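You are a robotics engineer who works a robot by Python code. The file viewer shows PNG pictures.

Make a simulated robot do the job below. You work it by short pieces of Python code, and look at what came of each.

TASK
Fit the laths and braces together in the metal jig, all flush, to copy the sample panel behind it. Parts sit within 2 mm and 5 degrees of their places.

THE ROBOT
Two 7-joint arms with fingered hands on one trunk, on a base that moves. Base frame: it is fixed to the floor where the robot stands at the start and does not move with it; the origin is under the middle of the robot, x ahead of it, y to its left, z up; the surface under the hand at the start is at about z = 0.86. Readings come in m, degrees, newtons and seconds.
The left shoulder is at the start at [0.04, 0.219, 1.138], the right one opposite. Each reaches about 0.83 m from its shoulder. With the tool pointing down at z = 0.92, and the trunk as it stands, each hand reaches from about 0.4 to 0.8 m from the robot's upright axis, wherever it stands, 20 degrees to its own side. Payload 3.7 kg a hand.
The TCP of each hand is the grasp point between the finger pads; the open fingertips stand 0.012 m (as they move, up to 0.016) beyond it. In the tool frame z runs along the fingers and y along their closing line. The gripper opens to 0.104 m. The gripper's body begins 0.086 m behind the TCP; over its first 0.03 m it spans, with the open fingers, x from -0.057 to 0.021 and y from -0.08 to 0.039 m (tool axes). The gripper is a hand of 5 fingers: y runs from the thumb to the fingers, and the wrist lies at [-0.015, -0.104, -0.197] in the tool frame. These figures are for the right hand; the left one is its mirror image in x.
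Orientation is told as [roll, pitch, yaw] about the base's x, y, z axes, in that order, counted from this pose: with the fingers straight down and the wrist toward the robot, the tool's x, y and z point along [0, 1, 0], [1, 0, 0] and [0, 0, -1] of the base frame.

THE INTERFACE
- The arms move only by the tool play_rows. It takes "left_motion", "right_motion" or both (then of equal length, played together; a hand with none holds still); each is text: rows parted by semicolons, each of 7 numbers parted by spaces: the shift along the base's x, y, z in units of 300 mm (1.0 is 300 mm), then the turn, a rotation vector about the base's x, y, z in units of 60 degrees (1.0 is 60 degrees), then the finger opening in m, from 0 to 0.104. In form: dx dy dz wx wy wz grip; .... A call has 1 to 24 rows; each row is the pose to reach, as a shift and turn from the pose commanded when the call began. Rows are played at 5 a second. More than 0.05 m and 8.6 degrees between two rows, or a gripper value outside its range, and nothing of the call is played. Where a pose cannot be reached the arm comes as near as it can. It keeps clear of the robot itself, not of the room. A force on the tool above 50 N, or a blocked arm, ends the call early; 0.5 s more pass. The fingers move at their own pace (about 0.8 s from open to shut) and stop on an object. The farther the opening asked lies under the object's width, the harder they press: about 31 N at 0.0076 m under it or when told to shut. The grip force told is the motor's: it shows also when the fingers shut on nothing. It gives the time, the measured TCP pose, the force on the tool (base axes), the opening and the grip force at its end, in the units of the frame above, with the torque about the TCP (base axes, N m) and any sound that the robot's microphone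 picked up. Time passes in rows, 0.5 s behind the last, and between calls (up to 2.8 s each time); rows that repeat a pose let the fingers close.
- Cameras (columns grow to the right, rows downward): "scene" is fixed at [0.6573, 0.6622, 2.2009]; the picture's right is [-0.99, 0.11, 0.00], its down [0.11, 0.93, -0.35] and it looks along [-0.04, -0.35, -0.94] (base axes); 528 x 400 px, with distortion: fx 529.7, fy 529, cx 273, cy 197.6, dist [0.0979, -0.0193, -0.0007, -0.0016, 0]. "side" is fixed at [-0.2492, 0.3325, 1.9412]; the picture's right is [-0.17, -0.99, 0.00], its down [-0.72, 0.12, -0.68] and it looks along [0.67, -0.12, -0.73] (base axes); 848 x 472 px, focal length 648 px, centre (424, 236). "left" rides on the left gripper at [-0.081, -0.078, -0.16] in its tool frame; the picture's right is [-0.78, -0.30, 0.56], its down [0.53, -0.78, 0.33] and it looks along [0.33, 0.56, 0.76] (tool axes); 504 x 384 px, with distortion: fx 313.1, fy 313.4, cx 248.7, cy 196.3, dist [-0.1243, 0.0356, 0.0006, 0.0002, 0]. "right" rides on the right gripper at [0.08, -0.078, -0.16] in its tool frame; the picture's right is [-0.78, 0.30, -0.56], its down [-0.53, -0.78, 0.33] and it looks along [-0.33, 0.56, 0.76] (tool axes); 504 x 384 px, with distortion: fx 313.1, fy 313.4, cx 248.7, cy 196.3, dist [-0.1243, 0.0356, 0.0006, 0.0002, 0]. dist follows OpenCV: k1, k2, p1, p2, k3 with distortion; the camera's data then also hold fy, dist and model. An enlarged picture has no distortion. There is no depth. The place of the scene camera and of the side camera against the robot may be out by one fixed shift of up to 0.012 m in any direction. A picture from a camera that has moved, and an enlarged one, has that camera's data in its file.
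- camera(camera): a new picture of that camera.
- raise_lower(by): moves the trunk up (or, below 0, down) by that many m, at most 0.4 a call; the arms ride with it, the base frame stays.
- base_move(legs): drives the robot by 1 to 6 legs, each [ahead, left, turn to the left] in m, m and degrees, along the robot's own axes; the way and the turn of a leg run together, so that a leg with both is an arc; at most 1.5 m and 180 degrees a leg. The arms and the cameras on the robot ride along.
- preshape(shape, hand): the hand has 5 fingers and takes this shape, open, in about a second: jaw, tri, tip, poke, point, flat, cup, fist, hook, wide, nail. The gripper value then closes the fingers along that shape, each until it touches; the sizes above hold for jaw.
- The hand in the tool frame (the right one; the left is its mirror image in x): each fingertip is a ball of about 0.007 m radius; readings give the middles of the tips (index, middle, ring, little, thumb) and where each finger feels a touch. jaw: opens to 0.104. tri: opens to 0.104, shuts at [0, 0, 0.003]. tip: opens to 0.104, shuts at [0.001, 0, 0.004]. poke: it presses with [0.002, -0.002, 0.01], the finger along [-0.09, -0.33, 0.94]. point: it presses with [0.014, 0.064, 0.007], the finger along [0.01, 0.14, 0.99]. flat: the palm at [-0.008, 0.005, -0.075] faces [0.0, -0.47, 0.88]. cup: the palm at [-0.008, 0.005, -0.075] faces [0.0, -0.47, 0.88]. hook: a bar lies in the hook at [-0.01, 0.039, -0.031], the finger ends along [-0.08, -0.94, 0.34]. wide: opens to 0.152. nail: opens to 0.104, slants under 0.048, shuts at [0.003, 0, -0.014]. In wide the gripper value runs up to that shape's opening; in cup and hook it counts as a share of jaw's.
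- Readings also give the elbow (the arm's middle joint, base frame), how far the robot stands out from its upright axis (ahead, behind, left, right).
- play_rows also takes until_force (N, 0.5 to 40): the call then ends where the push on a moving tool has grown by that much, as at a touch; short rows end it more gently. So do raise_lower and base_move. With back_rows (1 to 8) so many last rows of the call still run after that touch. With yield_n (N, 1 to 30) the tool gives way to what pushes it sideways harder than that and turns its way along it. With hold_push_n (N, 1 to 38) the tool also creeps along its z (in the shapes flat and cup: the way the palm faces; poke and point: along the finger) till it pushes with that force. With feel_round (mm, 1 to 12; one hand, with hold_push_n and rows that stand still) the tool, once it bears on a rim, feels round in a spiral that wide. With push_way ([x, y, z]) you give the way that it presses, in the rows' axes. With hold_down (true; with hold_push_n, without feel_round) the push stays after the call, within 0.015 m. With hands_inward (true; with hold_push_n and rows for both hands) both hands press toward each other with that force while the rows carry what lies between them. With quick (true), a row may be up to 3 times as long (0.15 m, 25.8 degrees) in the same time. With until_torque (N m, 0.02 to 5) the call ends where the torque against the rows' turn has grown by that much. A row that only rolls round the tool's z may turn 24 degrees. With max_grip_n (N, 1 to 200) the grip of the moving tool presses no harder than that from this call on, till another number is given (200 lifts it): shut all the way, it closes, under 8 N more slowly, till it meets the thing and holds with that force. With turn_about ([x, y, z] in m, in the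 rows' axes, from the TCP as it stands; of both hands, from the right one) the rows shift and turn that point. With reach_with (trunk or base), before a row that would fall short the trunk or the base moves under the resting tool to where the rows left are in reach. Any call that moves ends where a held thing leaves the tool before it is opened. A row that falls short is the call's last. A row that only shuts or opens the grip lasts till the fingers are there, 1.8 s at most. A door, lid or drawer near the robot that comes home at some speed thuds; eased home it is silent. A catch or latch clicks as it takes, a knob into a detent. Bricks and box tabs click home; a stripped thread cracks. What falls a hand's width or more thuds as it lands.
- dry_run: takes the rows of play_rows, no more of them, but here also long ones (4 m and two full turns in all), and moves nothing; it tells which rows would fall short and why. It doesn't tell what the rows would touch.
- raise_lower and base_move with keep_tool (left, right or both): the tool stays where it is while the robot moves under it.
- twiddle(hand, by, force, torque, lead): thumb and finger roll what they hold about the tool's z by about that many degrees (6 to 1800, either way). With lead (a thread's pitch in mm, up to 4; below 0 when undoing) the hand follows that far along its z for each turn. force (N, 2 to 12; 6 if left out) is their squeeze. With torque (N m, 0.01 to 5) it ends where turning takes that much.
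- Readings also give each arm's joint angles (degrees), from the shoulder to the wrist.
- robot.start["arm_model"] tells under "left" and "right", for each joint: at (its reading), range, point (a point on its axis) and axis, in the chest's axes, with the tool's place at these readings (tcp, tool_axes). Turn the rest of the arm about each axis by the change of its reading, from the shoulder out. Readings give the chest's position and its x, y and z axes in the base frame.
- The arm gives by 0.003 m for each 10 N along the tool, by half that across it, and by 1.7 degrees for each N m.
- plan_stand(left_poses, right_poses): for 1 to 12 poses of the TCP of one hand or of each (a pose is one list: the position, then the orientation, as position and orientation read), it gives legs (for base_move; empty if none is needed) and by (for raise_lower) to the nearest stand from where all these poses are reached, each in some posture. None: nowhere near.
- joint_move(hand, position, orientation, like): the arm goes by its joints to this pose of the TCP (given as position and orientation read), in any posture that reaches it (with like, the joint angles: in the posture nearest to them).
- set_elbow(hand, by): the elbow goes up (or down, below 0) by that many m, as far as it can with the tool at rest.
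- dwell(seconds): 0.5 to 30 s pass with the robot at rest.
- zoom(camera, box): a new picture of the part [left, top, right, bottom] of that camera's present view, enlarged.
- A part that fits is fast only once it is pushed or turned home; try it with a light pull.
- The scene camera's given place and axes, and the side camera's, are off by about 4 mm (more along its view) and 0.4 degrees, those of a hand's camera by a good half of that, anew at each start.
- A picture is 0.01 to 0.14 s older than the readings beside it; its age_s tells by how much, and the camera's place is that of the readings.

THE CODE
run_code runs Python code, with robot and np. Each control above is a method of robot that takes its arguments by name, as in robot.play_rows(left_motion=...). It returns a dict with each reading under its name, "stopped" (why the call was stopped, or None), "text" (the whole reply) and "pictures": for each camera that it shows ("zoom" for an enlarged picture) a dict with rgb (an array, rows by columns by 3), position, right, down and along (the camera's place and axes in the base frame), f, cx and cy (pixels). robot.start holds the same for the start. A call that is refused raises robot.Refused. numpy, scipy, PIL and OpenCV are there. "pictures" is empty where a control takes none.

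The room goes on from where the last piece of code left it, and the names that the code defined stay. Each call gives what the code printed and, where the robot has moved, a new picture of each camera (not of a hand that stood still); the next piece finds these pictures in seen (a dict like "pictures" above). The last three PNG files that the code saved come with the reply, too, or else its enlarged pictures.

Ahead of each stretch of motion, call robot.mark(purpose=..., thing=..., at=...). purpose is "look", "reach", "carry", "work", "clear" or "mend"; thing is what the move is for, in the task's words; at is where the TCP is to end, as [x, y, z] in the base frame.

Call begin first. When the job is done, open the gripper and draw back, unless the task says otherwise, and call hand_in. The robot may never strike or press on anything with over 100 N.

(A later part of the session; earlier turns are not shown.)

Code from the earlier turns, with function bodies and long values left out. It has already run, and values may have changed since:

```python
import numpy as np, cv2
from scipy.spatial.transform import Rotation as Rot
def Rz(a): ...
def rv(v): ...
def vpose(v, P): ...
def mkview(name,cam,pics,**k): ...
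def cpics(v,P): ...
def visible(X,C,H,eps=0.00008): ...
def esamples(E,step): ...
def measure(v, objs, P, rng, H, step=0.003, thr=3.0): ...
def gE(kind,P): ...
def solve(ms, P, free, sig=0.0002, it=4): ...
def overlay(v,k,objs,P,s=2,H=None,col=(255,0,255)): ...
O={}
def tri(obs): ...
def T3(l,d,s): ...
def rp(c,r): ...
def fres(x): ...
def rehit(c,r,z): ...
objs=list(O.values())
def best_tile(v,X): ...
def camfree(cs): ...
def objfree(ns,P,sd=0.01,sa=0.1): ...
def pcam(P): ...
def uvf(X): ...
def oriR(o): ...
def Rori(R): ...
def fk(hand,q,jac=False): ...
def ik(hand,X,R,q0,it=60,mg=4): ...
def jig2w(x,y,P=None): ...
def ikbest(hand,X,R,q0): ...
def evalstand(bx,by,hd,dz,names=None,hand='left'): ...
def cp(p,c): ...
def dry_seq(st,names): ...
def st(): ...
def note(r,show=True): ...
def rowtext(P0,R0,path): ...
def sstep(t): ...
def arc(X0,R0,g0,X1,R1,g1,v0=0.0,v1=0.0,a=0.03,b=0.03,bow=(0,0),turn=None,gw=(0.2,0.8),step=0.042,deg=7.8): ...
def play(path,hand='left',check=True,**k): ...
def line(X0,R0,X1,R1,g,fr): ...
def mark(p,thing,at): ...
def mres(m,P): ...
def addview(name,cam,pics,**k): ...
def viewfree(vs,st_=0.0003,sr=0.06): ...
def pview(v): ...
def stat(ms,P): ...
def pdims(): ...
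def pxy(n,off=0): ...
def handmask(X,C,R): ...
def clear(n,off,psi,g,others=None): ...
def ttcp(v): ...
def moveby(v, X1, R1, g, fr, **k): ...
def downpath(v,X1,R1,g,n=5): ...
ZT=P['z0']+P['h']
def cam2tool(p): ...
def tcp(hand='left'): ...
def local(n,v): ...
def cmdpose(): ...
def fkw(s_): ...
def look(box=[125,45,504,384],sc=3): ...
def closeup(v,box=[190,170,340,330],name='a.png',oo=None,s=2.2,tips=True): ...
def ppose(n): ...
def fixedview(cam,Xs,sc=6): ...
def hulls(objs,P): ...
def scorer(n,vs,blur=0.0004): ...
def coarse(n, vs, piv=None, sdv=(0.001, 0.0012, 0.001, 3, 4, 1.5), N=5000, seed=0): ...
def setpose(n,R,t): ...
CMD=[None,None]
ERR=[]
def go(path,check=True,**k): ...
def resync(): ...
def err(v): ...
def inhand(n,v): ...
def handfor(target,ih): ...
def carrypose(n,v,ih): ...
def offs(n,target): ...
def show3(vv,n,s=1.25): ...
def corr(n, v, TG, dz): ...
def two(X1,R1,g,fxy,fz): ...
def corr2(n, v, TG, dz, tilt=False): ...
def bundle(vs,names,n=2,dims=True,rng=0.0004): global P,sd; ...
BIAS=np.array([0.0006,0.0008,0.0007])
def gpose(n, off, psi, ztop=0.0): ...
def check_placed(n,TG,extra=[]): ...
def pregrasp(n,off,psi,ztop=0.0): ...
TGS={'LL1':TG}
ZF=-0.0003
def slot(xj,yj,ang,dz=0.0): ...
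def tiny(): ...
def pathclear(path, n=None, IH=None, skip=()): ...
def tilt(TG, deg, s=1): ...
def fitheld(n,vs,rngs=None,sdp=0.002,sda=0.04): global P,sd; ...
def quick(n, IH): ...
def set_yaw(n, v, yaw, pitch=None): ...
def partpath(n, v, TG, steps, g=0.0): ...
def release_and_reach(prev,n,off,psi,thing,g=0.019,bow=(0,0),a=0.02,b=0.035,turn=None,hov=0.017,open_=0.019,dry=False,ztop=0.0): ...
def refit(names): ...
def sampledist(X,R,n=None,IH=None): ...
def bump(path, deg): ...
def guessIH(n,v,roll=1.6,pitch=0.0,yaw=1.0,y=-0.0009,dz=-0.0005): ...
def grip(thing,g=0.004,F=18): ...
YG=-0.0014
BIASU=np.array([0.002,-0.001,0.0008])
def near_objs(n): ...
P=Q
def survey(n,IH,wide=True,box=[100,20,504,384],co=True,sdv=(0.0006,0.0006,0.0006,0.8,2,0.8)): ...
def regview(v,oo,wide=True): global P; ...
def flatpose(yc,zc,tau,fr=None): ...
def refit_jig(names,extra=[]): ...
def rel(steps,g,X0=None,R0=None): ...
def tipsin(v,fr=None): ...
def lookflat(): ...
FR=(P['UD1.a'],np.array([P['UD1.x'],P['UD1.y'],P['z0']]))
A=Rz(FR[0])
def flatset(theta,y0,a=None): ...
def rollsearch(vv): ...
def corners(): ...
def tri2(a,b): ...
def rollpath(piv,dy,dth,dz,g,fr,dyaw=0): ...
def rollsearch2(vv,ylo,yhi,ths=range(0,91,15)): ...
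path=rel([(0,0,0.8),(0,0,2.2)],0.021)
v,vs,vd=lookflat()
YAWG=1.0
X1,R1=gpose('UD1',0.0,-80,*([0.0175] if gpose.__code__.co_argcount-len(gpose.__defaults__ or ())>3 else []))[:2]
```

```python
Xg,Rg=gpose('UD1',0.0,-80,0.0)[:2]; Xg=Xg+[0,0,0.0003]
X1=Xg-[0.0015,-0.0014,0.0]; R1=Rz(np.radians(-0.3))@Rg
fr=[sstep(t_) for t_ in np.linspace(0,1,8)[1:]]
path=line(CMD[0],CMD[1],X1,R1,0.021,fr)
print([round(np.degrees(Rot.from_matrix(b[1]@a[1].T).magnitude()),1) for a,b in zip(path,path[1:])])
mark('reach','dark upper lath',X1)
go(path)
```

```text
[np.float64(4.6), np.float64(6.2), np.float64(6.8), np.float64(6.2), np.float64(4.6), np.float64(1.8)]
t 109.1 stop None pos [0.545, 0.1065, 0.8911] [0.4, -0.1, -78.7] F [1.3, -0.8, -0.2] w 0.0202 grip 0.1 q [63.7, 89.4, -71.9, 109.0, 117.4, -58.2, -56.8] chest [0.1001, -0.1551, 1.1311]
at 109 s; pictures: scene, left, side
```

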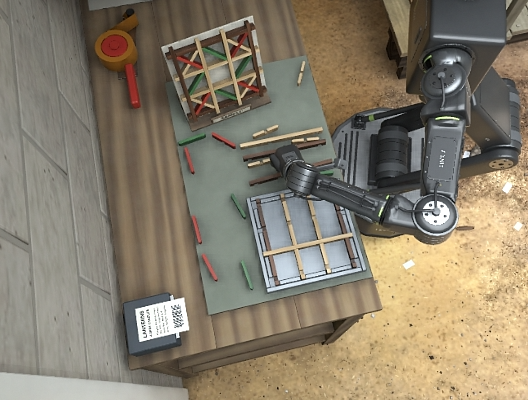

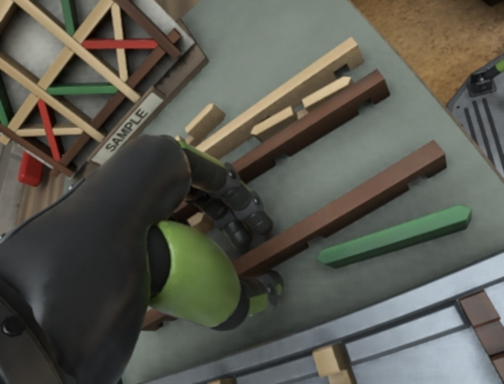

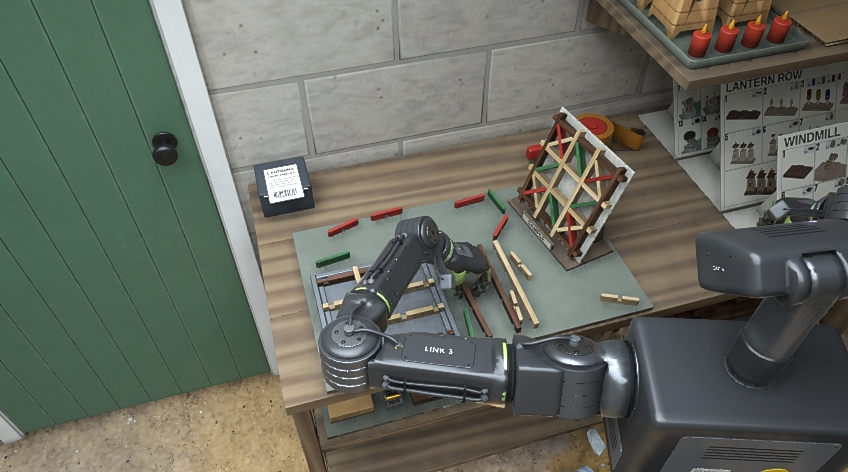

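```python
v=look([100,20,504,384]); regview(v,[o for o in objs if not o.get('injig')]); err(v); tipsin(v)
X,R=ttcp(v); print((X-Xg)*1000,np.degrees(Rot.from_matrix(R@Rg.T).as_rotvec())); tiny()
```

```text
reg (685, 0.052) left140 [ 1.84 -2.1  -0.11] [ 0.019 -0.015  0.045]
true-cmd mm [ 1.62 -1.93 -1.09] deg [-0.16 -0.37  0.3 ]
index, middle, thumb in the lath frame [[-8.3, 2.0, 12.3], [9.5, 2.8, 12.6], [-0.2, 38.7, 14.0]]
[ 0.1178 -0.525  -1.0865] [-0.1599 -0.3744  0.0026]
at 109 s; pictures: t.png
```

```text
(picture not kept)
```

```python
grip('dark upper lath',0.004,26)
print(np.array(st()['left_fingertips'])*1000)
```

```text
t 110.4 stop None pos [0.5448, 0.1066, 0.8909] [0.4, -0.1, -78.7] F [0.1, 0.9, -0.5] w 0.0067 grip 14.5 q [63.7, 89.4, -71.9, 109.0, 117.3, -58.3, -56.7] chest [0.1, -0.1544, 1.1322]
   | left_mean force: [0.18, -0.22, 0.22]
   | left_touch: [[-0.0074, 0.0073, 0.003], [0.0083, 0.0056, 0.0038], -, -, [-0.0002, -0.0049, 0.0032]]
   | right_mean force: [-0.22, -0.42, 0.0]
[[ -7.9  11.2   2.6]
 [  9.3  10.    3.6]
 [ 25.   -6.6 -60.1]
 [ 36.   -6.7 -65.9]
 [ -0.1  -8.8   3.1]]
at 110 s; pictures: scene, left, side
```

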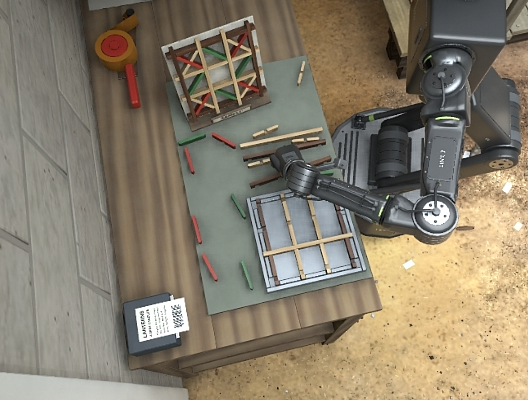

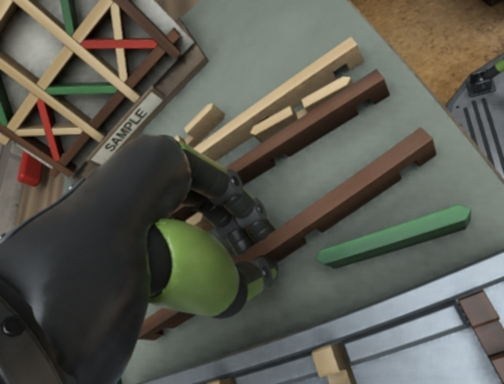

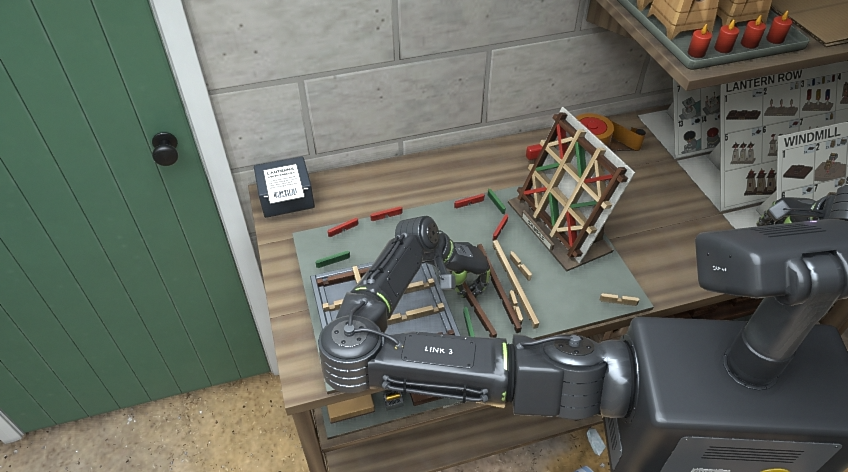

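```python
IH=guessIH('UD1',v)
v,vs,vd=survey('UD1',IH,sdv=(0.0006,0.0008,0.0008,2,4,0.8)); IH=inhand('UD1',v); print(np.round(IH[0],3),IH[1]*1000)
print({k:np.round(t[1],4) for k,t in TGS.items()})
print([(e[0],np.round(e[1],3),np.round(e[2],1),np.round(e[3],2)) for e in ERR[-30:]])
tiny()
```

```text
reg (232, 0.052) left141 [ 1.69 -2.01  0.08] [-0.013  0.02   0.048]
true-cmd mm [ 1.3  -1.88 -1.06] deg [-0.13 -0.28  0.3 ]
fit UD1 [('left', 197, 0.183), ('scene', 276, 0.08), ('side', 207, 0.098)] sd [0.04 0.05 0.13] [0.03 0.19 0.08]
pred [545.6  106.35 -11.65  10.22   1.42  -0.25] fit [545.55 106.4  -11.24  14.16   3.26  -0.09] in hand (array([ 0.06, -0.27, -1.67]), array([-2.94,  0.15,  3.44]))
[[ 0.999 -0.051  0.006]
 [-0.051 -0.997  0.06 ]
 [ 0.003 -0.06  -0.998]] [-0.0372 -1.3168 15.724 ]
{'LL1': array([0.5645, 0.2864, 0.8858]), 'LD1': array([0.4334, 0.2712, 0.8855]), 'LD2': array([0.6301, 0.294 , 0.8855]), 'LL2': array([0.499 , 0.2788, 0.8855]), 'UL1': array([0.5279, 0.3154, 0.8855])}
[('left63', array([ 0.532, -0.08 ,  0.908]), array([ 0.1, -0. ,  0.6]), array([ 0.05, -0.33,  0.35])), ('left64', array([ 0.532, -0.08 ,  0.889]), array([ 0.9, -0.1, -1.2]), array([ 0.2, -0.1,  0.5])), ('left65', array([0.495, 0.33 , 0.918]), array([2. , 0.6, 1.3]), array([0.1 , 0.04, 0.3 ])), ('left68', array([0.494, 0.33 , 0.913]), array([2. , 0.8, 1. ]), array([ 0.17, -0.36,  0.24])), ('left71', array([0.494, 0.329, 0.9  ]), array([ 2.3, -0.8,  1.2]), array([ 0.35, -0.02,  0.16])), ('left76', array([0.548, 0.109, 0.909]), array([ 2.6, -1.5,  1.7]), array([-0.24, -0.1 ,  0.52])), ('left77', array([0.546, 0.112, 0.892]), array([ 2. , -1.5,  3.1]), array([-0.17, -0.35,  0.5 ])), ('left79', array([0.525, 0.314, 0.927]), array([-0.1, -1.7,  0.6]), array([-0.07,  0.1 ,  0.23])), ('left84',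 array([0.526, 0.314, 0.922]), array([ 0.2, -1.9,  0.5]), array([-0.28,  0.12,  0.26])), ('left87', array([0.526, 0.314, 0.922]), array([ 0.2, -1.8,  0.5]), array([-0.29,  0.12,  0.26])), ('left92', array([0.527, 0.314, 0.924]), array([ 1.4, -2.3,  1.3]), array([-0.08, -0.12,  0.14])), ('left92', array([0.527, 0.314, 0.924]), array([ 1.4, -2.3,  1.2]), array([-0.15, -0.13,  0.12])), ('left95', array([0.526, 0.313, 0.912]), array([ 1.1, -2.6, -0.1]), array([-0.11, -0.12,  0.42])), ('left95', array([0.526, 0.313, 0.912]), array([ 1. , -2.6,  0. ]), array([-0.34, -0.21,  0.4 ])), ('left98', array([0.526, 0.314, 0.902]), array([-0. , -2.1,  1.5]), array([-0.11, -0.  ,  0.42])), ('left101', array([0.547, 0.086, 0.907]), array([-0.1, -1.5,  1.8]), array([ 0.03, -0.22,  0.39])), ('left104', array([0.549, 0.1  , 0.886]), array([ 1.7, -2.7,  0.5]), array([-0.06, -0.25,  0.39])), ('left107', array([0.55 , 0.086, 0.896]), array([ 1.9, -2.2,  0.3]), array([-0.06, -0.2 ,  0.45])), ('left110', array([0.546, 0.103, 0.892]), array([ 2. , -2.3,  1.2]), array([-0.13, -0.31,  0.44])), ('left113', array([0.547, 0.095, 0.89 ]), array([ 1.6, -1.7,  0.1]), array([ 0.01, -0.25,  0.38])), ('left116', array([0.547, 0.095, 0.89 ]), array([ 1.6, -1.7,  0.1]), array([ 0.01, -0.24,  0.37])), ('left119', array([0.547, 0.094, 0.89 ]), array([ 1.1, -3.5,  4.2]), array([-0.36, -0.54,  0.5 ])), ('left122', array([0.549, 0.085, 0.886]), array([ 1.5, -2.7,  0.8]), array([-0.34, -0.19,  0.32])), ('left125', array([0.549, 0.085, 0.889]), array([ 1.4, -2.7,  3.2]), array([-0.51, -0.28,  0.41])), ('left128', array([0.547, 0.096, 0.89 ]), array([ 2. , -3.4,  3.2]), array([-0.36, -0.15,  0.25])), ('left131', array([0.546, 0.1  , 0.89 ]), array([ 1.6, -2.3,  0.2]), array([-0.25, -0.08,  0.17])), ('left134', array([0.546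, 0.105, 0.89 ]), array([ 1.8, -1.9, -0.9]), array([-0.36, -0.17,  0.1 ])), ('left137', array([0.545, 0.106, 0.892]), array([ 1.3, -0.9, -1.1]), array([-0.36, -0.22,  0.06])), ('left140', array([0.546, 0.105, 0.89 ]), array([ 1.6, -1.9, -1.1]), array([-0.16, -0.37,  0.3 ])), ('left141', array([0.546, 0.105, 0.89 ]), array([ 1.3, -1.9, -1.1]), array([-0.13, -0.28,  0.3 ]))]
at 110 s; pictures: t.png
```

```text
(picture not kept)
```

```python
pp=P['p']
TG=slot(0.0003,1.5*pp+0.0003,0,ZF); TGS['UD1']=TG
Xh,Rh=handfor((TG[0],TG[1]+[0,0,0.0235]),IH); X1=Xh-[0.0005,-0.0012,0.0006]; R1=Rz(np.radians(-0.25))@Rh
path=arc(CMD[0],CMD[1],0.004,X1,R1,0.004,v0=0.026,v1=0.002,a=0.035,b=0.018)
for X,R,g in path: print(np.round(X,4),np.round(Rori(R),1))
print(pathclear(path,'UD1',IH))
mark('carry','dark upper lath',handfor(TG,IH)[0])
go(path+[path[-1]])
```

```text
[0.5445 0.107  0.9024] [  0.    0.  -79.1]
[0.5442 0.1104 0.9236] [  0.   -0.  -79.2]
[0.5414 0.1415 0.9345] [  0.   -0.4 -80. ]
[0.5379 0.1808 0.9393] [  0.   -0.9 -81.1]
[0.5344 0.2204 0.9412] [  0.1  -1.4 -82.2]
[0.5309 0.26   0.9413] [  0.1  -1.9 -83.3]
[0.5274 0.2996 0.9401] [  0.2  -2.4 -84.3]
[0.5243 0.3344 0.9375] [  0.2  -2.8 -85.3]
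[0.522  0.3603 0.9342] [  0.3  -3.2 -86. ]
[0.5205 0.3772 0.9299] [  0.3  -3.4 -86.5]
[0.5201 0.3821 0.9238] [  0.3  -3.4 -86.6]
clear :99 :99 G4:20 LD2:17 LD2:21 LD2:22 UL1:21 LD2:19 LD2:16 LL1:11 LD1:5
None
t 114.1 stop None pos [0.5194, 0.3829, 0.9232] [0.5, -3.6, -85.9] F [-0.9, -0.7, 0.1] w 0.0073 grip 13.4 q [67.4, 92.4, -73.2, 54.5, 132.3, -99.7, -109.0] chest [0.1005, -0.1537, 1.1321]
   | left_touch: [[-0.009, 0.0069, 0.0025], [0.0089, 0.0053, 0.0044], -, -, [0.0007, -0.006, 0.0027]]
at 114 s; pictures: scene, left, side
```

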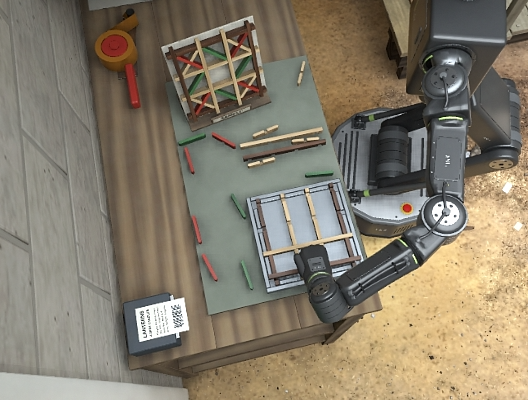

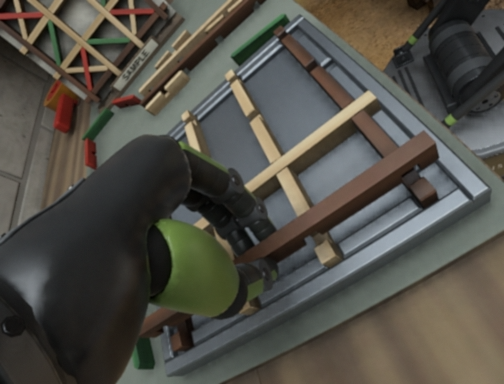

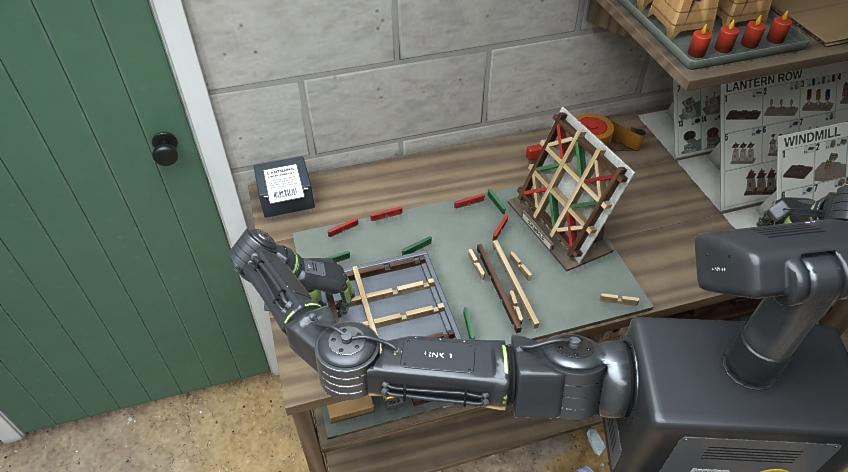

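```python
O['UD1']['injig']=True
v,vs,vd=survey('UD1',IH); IH=inhand('UD1',v); offs('UD1',TG)
```

```text
reg (1074, 0.102) left144 [ 0.93 -0.51 -0.61] [0.214 0.099 0.021]
true-cmd mm [ 1.01 -2.68 -0.11] deg [-0.1   0.04  0.62]
fit UD1 [('left', 202, 0.047), ('scene', 194, 0.034), ('side', 112, 0.131)] sd [0.06 0.04 0.1 ] [0.03 0.17 0.08]
pred [521.12 379.78  22.19   6.97  -0.09   0.05] fit [521.2  379.93  22.07   5.83  -1.48   0.57] in hand (array([ 0.29, -0.85, -1.58]), array([-1.82,  0.74,  2.04]))
UD1 ends (along,across,up) mm [ 0.43  0.17 23.83] [ 0.4  -3.   21.52] roll,pitch,yaw [-1.48  0.58 -0.78]
at 114 s; pictures: 1027_zoom.png, 1028_zoom.png, 1029_zoom.png
```

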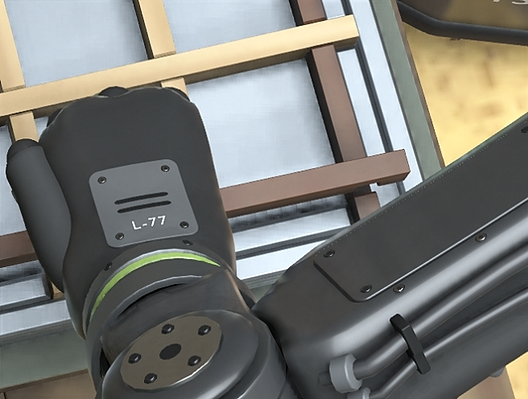

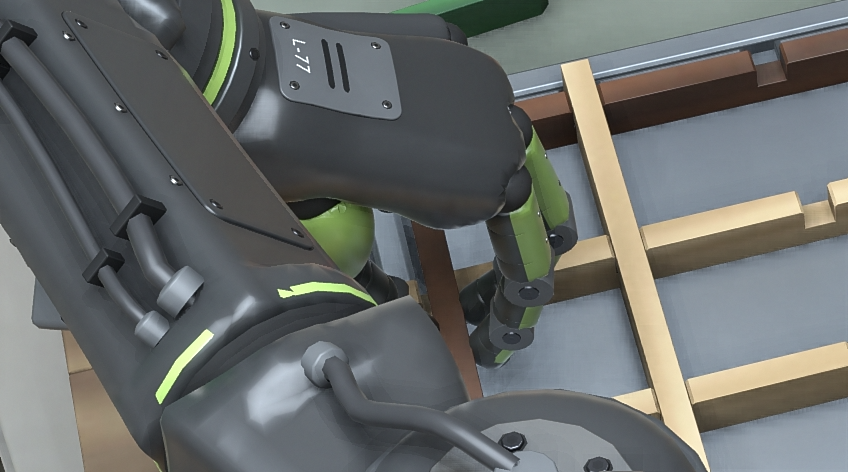

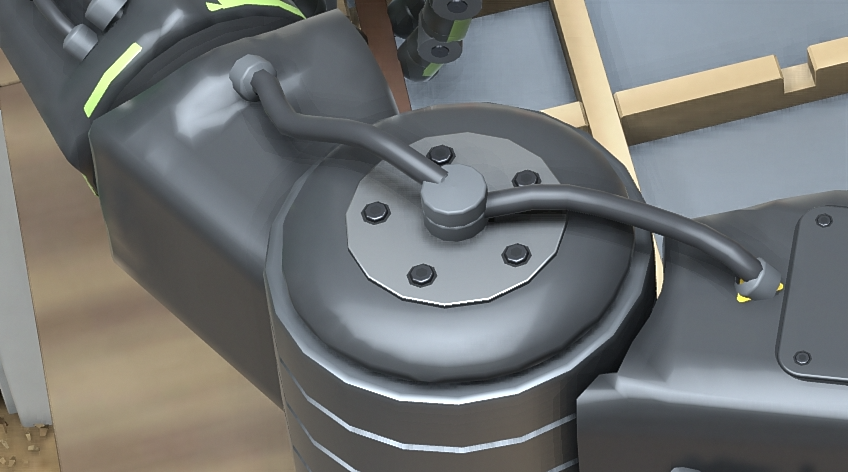

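```python
path,IH=partpath('UD1',v,TG,[(0,0,21,0),(0,0,19.3,0),(0,0,19.3,0)],0.004)
for X,R,g in path: print(np.round((X-CMD[0])*1000,2),np.round(Rori(R)-Rori(CMD[1]),2),g)
go(path)
```

```text
[-0.67  0.93 -1.69] [0.51 1.5  0.75] 0.004
[-0.67  0.93 -3.39] [0.51 1.5  0.75] 0.004
[-0.67  0.93 -3.39] [0.51 1.5  0.75] 0.004
t 114.9 stop None pos [0.5193, 0.3828, 0.9207] [1.2, -2.2, -85.3] F [-0.3, 0.6, 0.0] w 0.0073 grip 13.8 q [67.0, 93.6, -73.6, 56.6, 132.1, -97.4, -108.8] chest [0.1004, -0.1536, 1.1321]
   | left_touch: [[-0.0082, 0.0064, 0.0035], [0.0078, 0.0046, 0.0028], -, -, [-0.0001, -0.0041, 0.0027]]
at 115 s; pictures: scene, left, side
```

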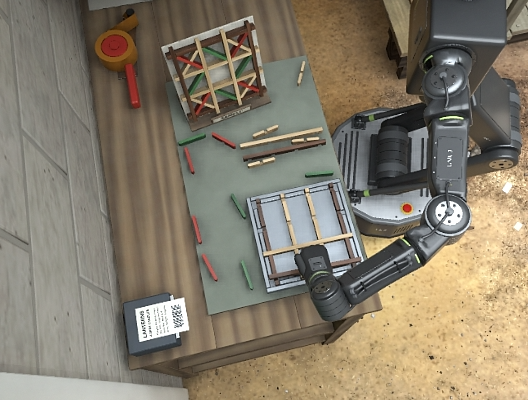

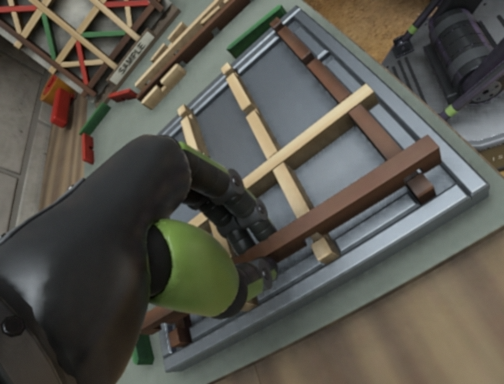

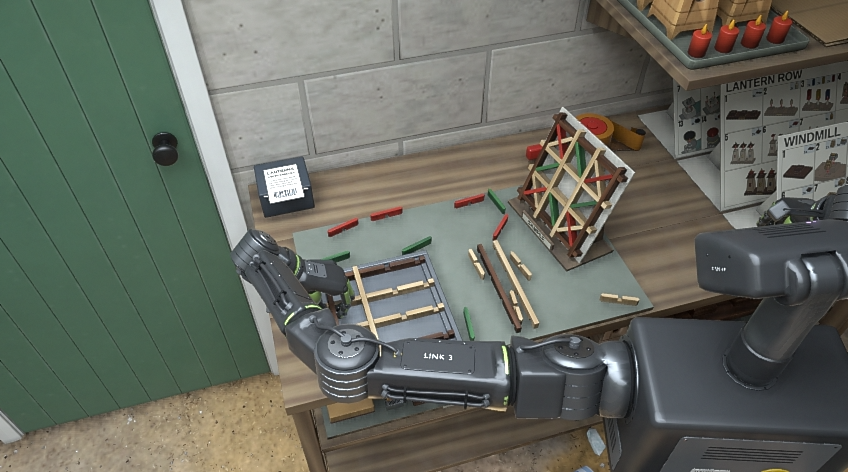

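```python
v,vs,vd=survey('UD1',IH); IH=inhand('UD1',v); offs('UD1',TG); tiny()
```

```text
reg (1068, 0.106) left147 [ 0.74 -0.6   0.32] [ 0.215  0.127 -0.046]
true-cmd mm [ 1.04 -2.11  0.45] deg [-0.24 -0.25  0.38]
fit UD1 [('left', 195, 0.028), ('scene', 184, 0.054), ('side', 94, 0.308)] sd [0.06 0.05 0.12] [0.03 0.18 0.08]
pred [520.74 381.82  19.26   6.36  -0.17  -0.25] fit [520.74 381.62  19.3    5.37  -0.3   -1.48] in hand (array([-0.09, -0.68, -1.61]), array([-0.79, -0.45,  1.92]))
UD1 ends (along,across,up) mm [ 0.22  2.81 16.91] [ 0.09 -2.17 22.89] roll,pitch,yaw [-0.31 -1.47 -1.23]
at 115 s; pictures: t.png
```

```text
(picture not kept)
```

```python
v,vs,vd=survey('UD1',IH,sdv=(0.0006,0.0008,0.0008,1.5,2,1.5)); IH=inhand('UD1',v); offs('UD1',TG)
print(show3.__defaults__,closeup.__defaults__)
closeup(v,[330,100,480,230],'a.png',[O['UD1'],O['LD1']],2)
closeup(v,[110,270,230,370],'b.png',[O['UD1'],O['LD2']],2)
```

```text
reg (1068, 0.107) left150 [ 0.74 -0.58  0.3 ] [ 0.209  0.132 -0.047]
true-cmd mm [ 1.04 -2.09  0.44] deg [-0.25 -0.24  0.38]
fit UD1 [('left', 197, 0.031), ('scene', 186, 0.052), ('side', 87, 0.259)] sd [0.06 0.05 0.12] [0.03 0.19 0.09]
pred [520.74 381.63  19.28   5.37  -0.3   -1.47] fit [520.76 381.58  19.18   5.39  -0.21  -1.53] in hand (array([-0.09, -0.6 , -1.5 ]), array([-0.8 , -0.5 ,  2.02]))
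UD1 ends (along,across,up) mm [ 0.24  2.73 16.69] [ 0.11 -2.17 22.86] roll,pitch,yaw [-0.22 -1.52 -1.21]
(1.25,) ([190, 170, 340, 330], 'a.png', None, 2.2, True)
at 115 s; pictures: a.png, b.png
```

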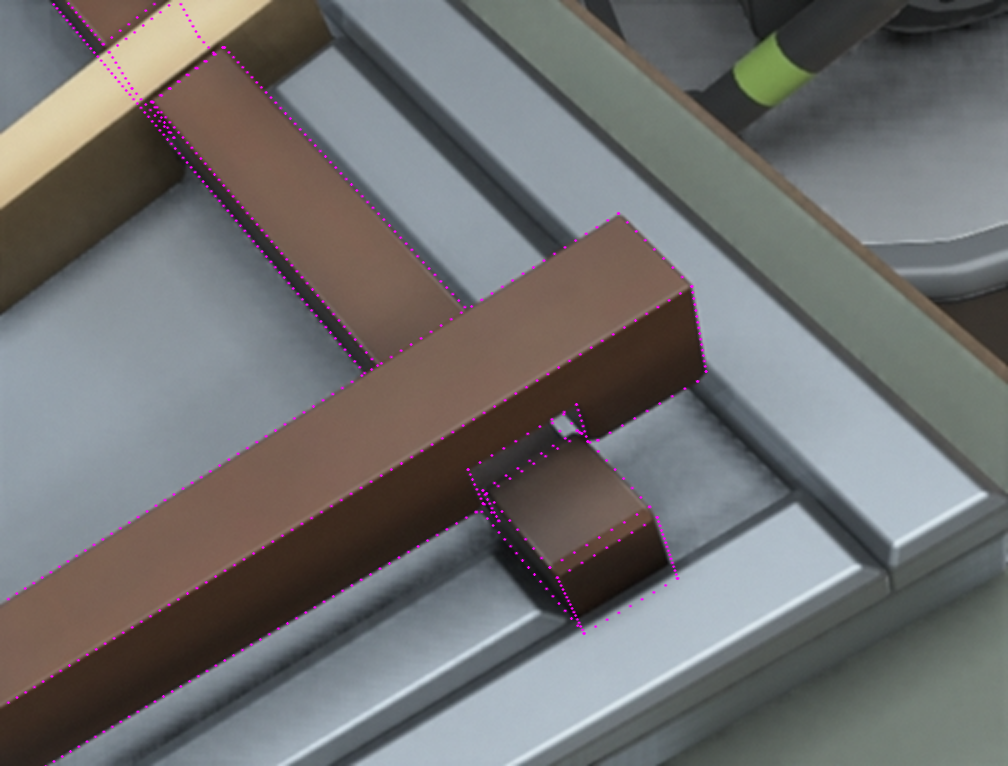

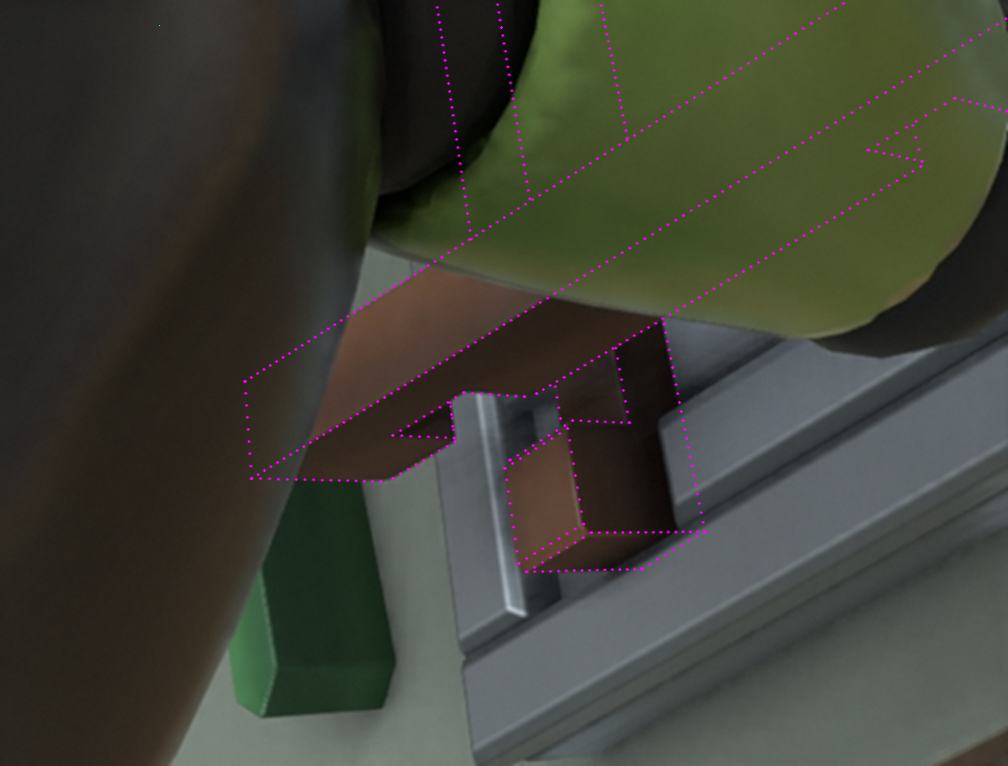

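```python
path,IH=partpath('UD1',v,TG,[(0,0,17.5,0),(0,0,14,0),(0,0,11,0),(0,0,11,0)],0.004)
go(path,until_force=3)
```

```text
t 116.2 stop None pos [0.5193, 0.383, 0.9129] [-0.3, -2.1, -84.3] F [0.1, 0.0, 0.2] w 0.0072 grip 13.8 q [66.2, 92.7, -74.2, 55.8, 132.2, -96.9, -108.0] chest [0.1005, -0.1537, 1.1321]
   | left_touch: [[-0.0092, 0.0059, 0.0031], [0.0089, 0.0048, 0.0023], -, -, [-0.0002, -0.0048, 0.0029]]
at 116 s; pictures: scene, left, side
```

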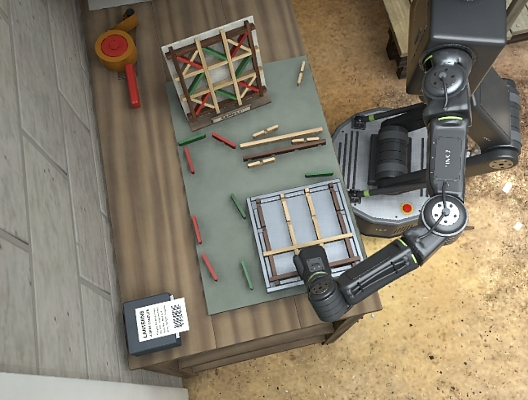

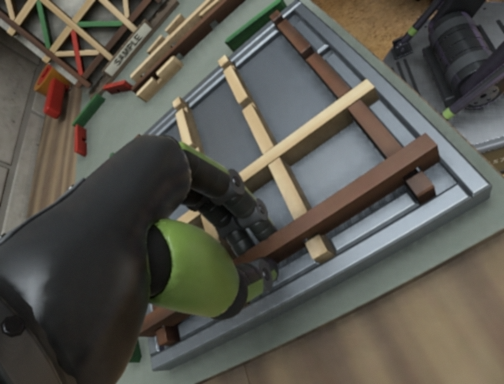

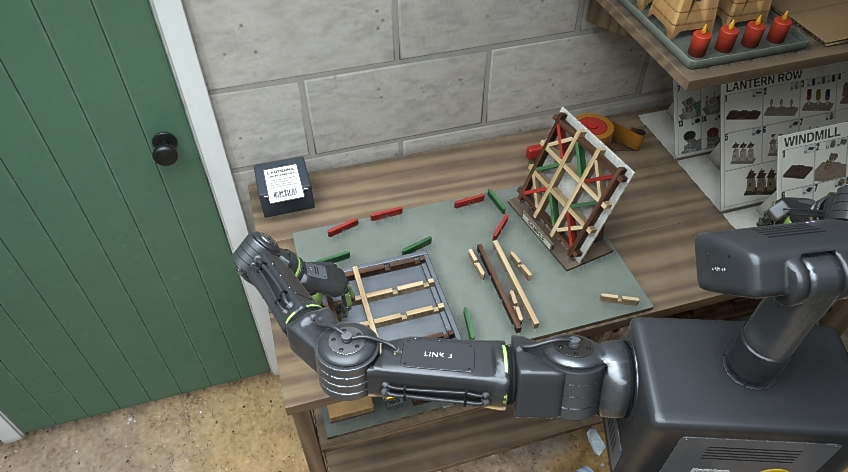

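```python
v,vs,vd=survey('UD1',IH,sdv=(0.0006,0.0008,0.0008,1.5,2,1.5)); IH=inhand('UD1',v); offs('UD1',TG); tiny()
```

```text
reg (1040, 0.116) left153 [ 0.17 -1.54  0.47] [0.105 0.043 0.003]
true-cmd mm [ 1.13 -2.21  0.49] deg [-0.16 -0.2   0.14]
fit UD1 [('left', 175, 0.041), ('scene', 191, 0.056), ('side', 83, 0.227)] sd [0.07 0.06 0.16] [0.04 0.19 0.12]
pred [520.7  381.19  10.44   6.36   0.08   0.04] fit [520.44 381.54  10.16   7.58   0.97  -0.63] in hand (array([-0.5 , -0.71, -1.22]), array([-2.  , -1.22,  2.94]))
UD1 ends (along,across,up) mm [-0.13 -1.69  9.49] [-0.18  2.24 12.04] roll,pitch,yaw [ 0.98 -0.62  0.98]
at 116 s; pictures: t.png
```

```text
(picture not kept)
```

```python
path,IH=partpath('UD1',v,TG,[(0,0.1,10,0),(0,0.1,7,0),(0,0.1,4,0),(0,0.1,1,0),(0,0.1,-1.2,0),(0,0.1,-1.2,0)],0.004)
mark('work','dark upper lath',path[-1][0])
r=go(path,until_force=7)
if r['stopped']: resync()
```

```text
t 118.0 stop stopped in row 6 (left hand): the force on the tool changed by as much as was asked; the commanded pose now lies on the row's line, as far along as the tool got pos [0.5202, 0.3836, 0.9018] [-1.0, -3.0, -85.4] F [-0.9, 0.0, 1.4] w 0.0069 grip 8.9 q [65.2, 91.0, -74.7, 52.9, 133.0, -98.1, -110.1] chest [0.1001, -0.154, 1.1321]
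   | left_touch: [[-0.0096, 0.0058, 0.0031], [0.0085, 0.0053, 0.004], -, -, [0.0003, -0.0064, 0.0044]]
time_s: 118.0
left_position: [0.5202, 0.3836, 0.9018]
left_orientation: [-1.0, -3.0, -85.4]
left_wrist_force: [-0.9, 0.0, 1.4]
left_ft_torque: [0.01, 0.0, -0.04]
left_width: 0.0069
left_finger_force: 8.9
left_shape: tri
left_fingertips: [[-0.0079, 0.0109, 0.0037], [0.0094, 0.0104, 0.0035], [0.0268, -0.0049, -0.0655], [0.0369, -0.006, -0.0702], [0.0002, -0.0096, 0.0029]]
left_touch: [[-0.0096, 0.0058, 0.0031], [0.0085, 0.0053, 0.004], -, -, [0.0003, -0.0064, 0.0044]]
left_joint angles: [65.2, 91.0, -74.7, 52.9, 133.0, -98.1, -110.1]
left_elbow: [0.2727, 0.3563, 1.1295]
right_position: [0.4182, 
resync [-0.4054  0.3956  3.1458]
at 118 s; pictures: scene, left, side
```

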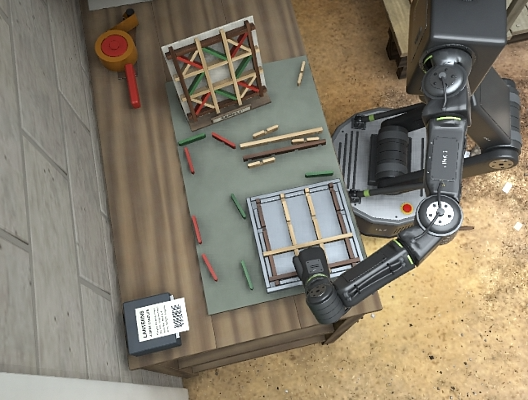

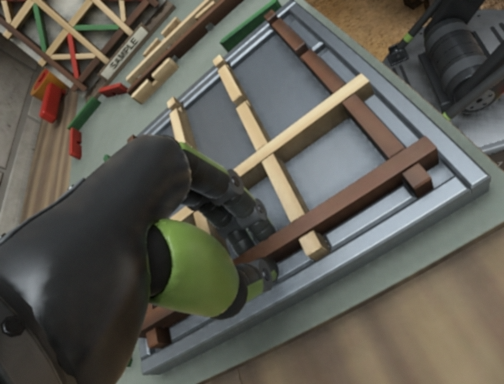

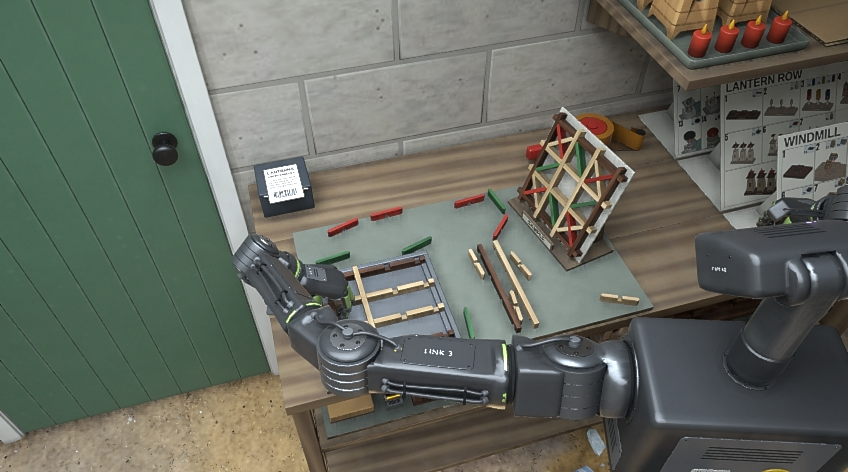

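```python
v,vs,vd=survey('UD1',IH,sdv=(0.0006,0.0008,0.0012,1.5,2,1.5)); IH=inhand('UD1',v); offs('UD1',TG); tiny()
closeup(v,[280,90,480,280],'a.png',[O['UD1']],2)
```

```text
reg (1043, 0.12) left156 [-0.19 -1.02 -1.06] [ 0.145  0.027 -0.005]
true-cmd mm [ 1.13 -3.01  1.  ] deg [-0.22 -0.16  0.14]
fit UD1 [('left', 77, 0.159), ('scene', 86, 0.111), ('side', 40, 0.309)] sd [0.09 0.2  0.28] [0.06 0.67 0.17]
pred [520.2  380.96   1.86   6.6   -0.05   0.04] fit [520.85 382.27   1.99   6.55   3.53  -0.86] in hand (array([ 0.01, -0.85, -1.33]), array([-1.88, -2.11,  6.55]))
UD1 ends (along,across,up) mm [0.35 1.1  0.85] [0.32 0.8  4.33] roll,pitch,yaw [ 3.53 -0.86 -0.05]
at 118 s; pictures: t.png, a.png
```

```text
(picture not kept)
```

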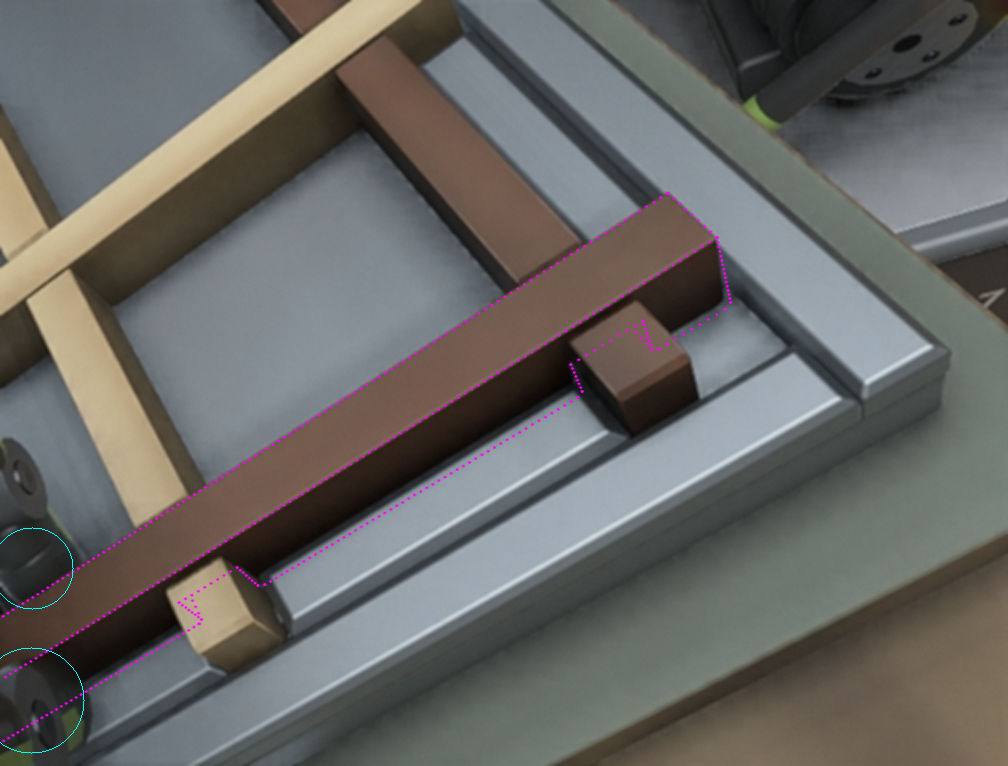

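```python
X1=CMD[0]+[0,0,0.001]
mark('clear','dark upper lath',X1)
go([(X1,CMD[1],0.017)],check=False)
```

```text
t 118.7 stop None pos [0.5212, 0.3835, 0.9034] [-1.0, -3.0, -85.4] F [0.0, -0.2, -0.7] w 0.0121 grip 0.1 q [65.3, 90.9, -74.5, 52.9, 132.9, -98.3, -109.9] chest [0.1006, -0.1536, 1.1321]
at 119 s; pictures: scene, left, side
```

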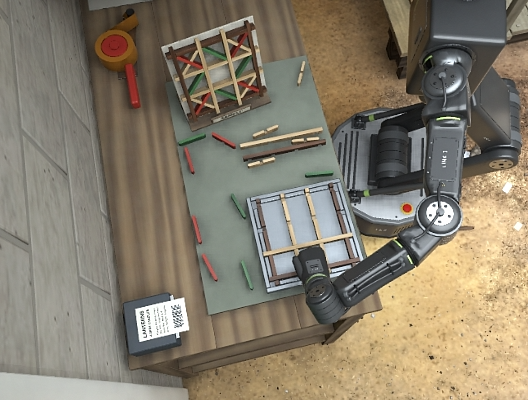

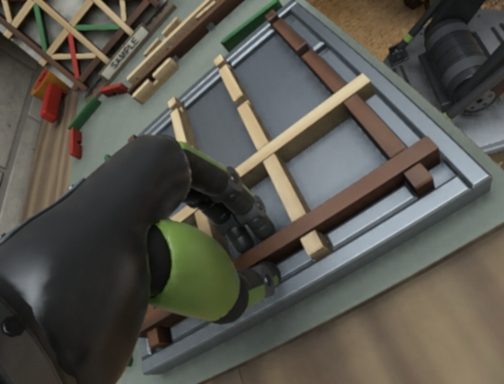

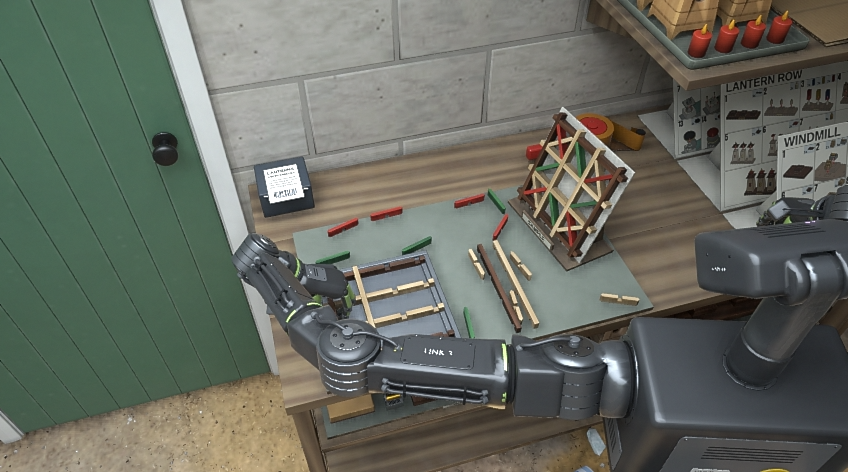

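```python
setpose('UD1',TG[0],TG[1]+[0,0,0.0003])
v=look([100,20,504,384]); regview(v,[o for o in objs if o.get('injig') and o['name']!='UD1']+[O['jig']]); err(v)
vs=fixedview('scene',[[0.46,0.375,0.9],[0.59,0.39,0.9]]); vd=fixedview('side',[[0.58,0.39,0.9]])
coarse('UD1',[v,vs,vd],[0,0,0.008],(0.0003,0.0004,0.0015,0.2,1.5,0.7)); fitheld('UD1',[v,vs,vd]); offs('UD1',TG); tiny()
closeup(v,[280,90,480,280],'a.png',[O['UD1']],2)
```

```text
reg (1065, 0.117) left159 [ 0.74 -1.91 -0.39] [0.115 0.057 0.076]
true-cmd mm [ 1.87 -2.97  0.46] deg [-0.24 -0.13  0.16]
fit UD1 [('left', 91, 0.027), ('scene', 146, 0.093), ('side', 45, 0.275)] sd [0.08 0.08 0.19] [0.05 0.28 0.15]
UD1 ends (along,across,up) mm [ 0.32 -0.24  0.25] [0.27 0.03 4.85] roll,pitch,yaw [ 0.08 -1.14  0.07]
at 119 s; pictures: t.png, a.png
```

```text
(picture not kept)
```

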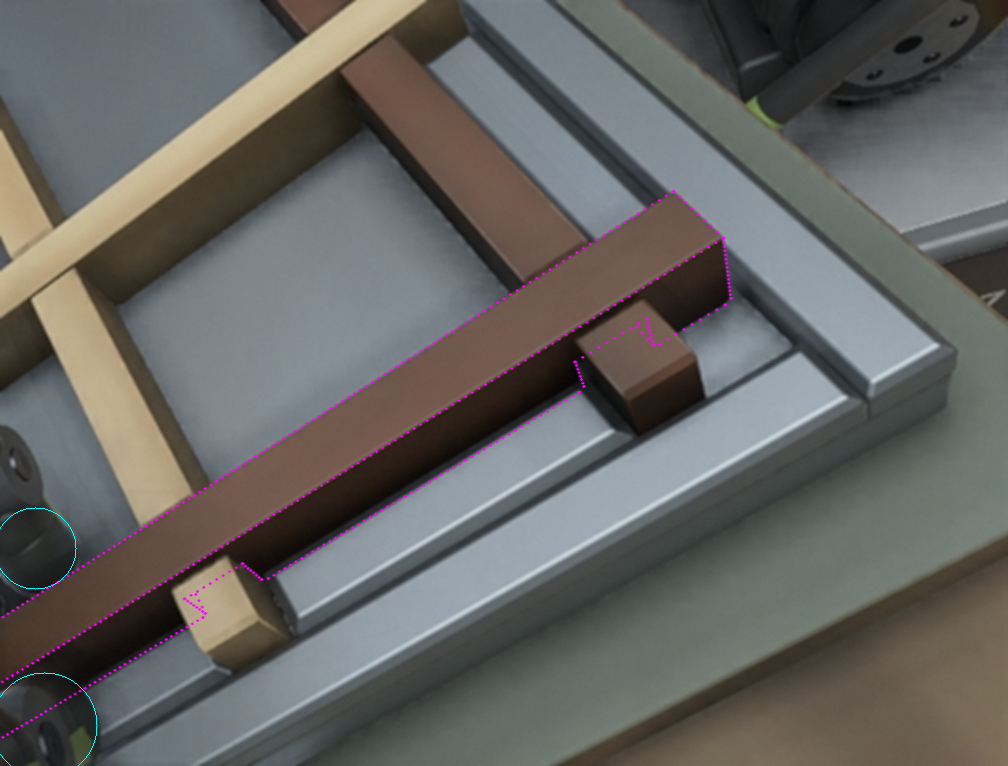

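```python
Aj=Rz(P['jig.a']); X0,R0=CMD
path=[(X0,R0,0.004)]+[(X0+Aj@np.array(s)/1000,R0,0.004) for s in[(-1.2,0,0),(-2.4,0,-0.5),(-2.4,0,-1.5),(-2.4,0,-1.5)]]
mark('mend','dark upper lath',path[-1][0])
r=go(path,check=False)
```

```text
t 120.4 stop None pos [0.5195, 0.3825, 0.9038] [-1.0, -3.0, -85.4] F [0.7, 0.5, -0.4] w 0.0078 grip 15.0 q [65.1, 91.3, -74.7, 53.3, 133.2, -98.0, -110.1] chest [0.1008, -0.1537, 1.1321]
   | left_touch: [[-0.008, 0.0061, 0.0027], [0.0085, 0.0053, 0.0028], -, -, [0.0011, -0.0052, 0.0028]]
at 120 s; pictures: scene, left, side
```

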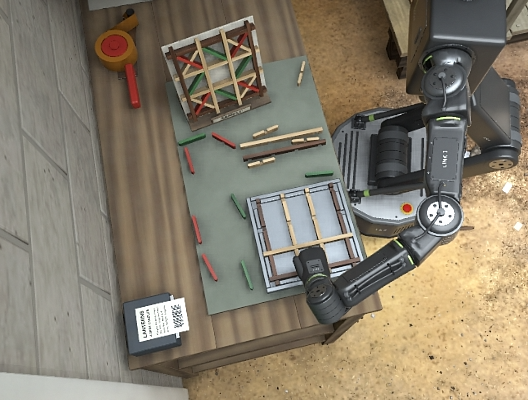

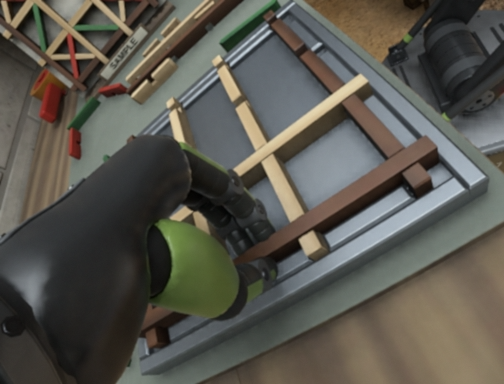

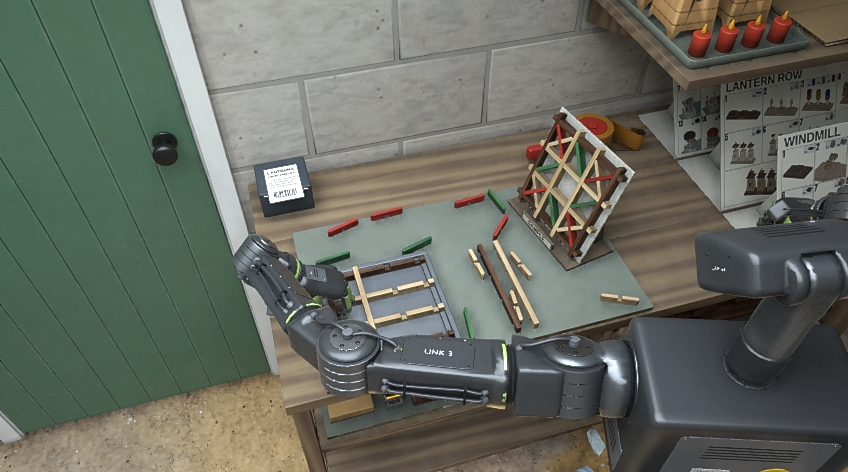

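```python
setpose('UD1',TG[0],TG[1]+[0,0,0.001])
v=look([100,20,504,384]); regview(v,[o for o in objs if o.get('injig') and o['name']!='UD1']+[O['jig']]); err(v)
vs=fixedview('scene',[[0.46,0.375,0.9],[0.59,0.39,0.9]]); vd=fixedview('side',[[0.58,0.39,0.9]])
coarse('UD1',[v,vs,vd],[0,0,0.008],(0.0003,0.0004,0.0015,0.2,1.5,0.7)); fitheld('UD1',[v,vs,vd]); offs('UD1',TG); tiny()
closeup(v,[280,90,480,280],'a.png',[O['UD1']],2)
```

```text
reg (1056, 0.132) left162 [ 1.05 -0.88  0.12] [ 0.177  0.145 -0.133]
true-cmd mm [ 3.2  -2.45  1.68] deg [-0.19  0.03  0.05]
fit UD1 [('left', 83, 0.044), ('scene', 144, 0.068), ('side', 38, 0.288)] sd [0.07 0.08 0.2 ] [0.05 0.29 0.14]
UD1 ends (along,across,up) mm [-0.55 -0.34 -0.02] [-0.62  0.28  5.26] roll,pitch,yaw [ 0.46 -1.31  0.16]
at 120 s; pictures: t.png, a.png
```

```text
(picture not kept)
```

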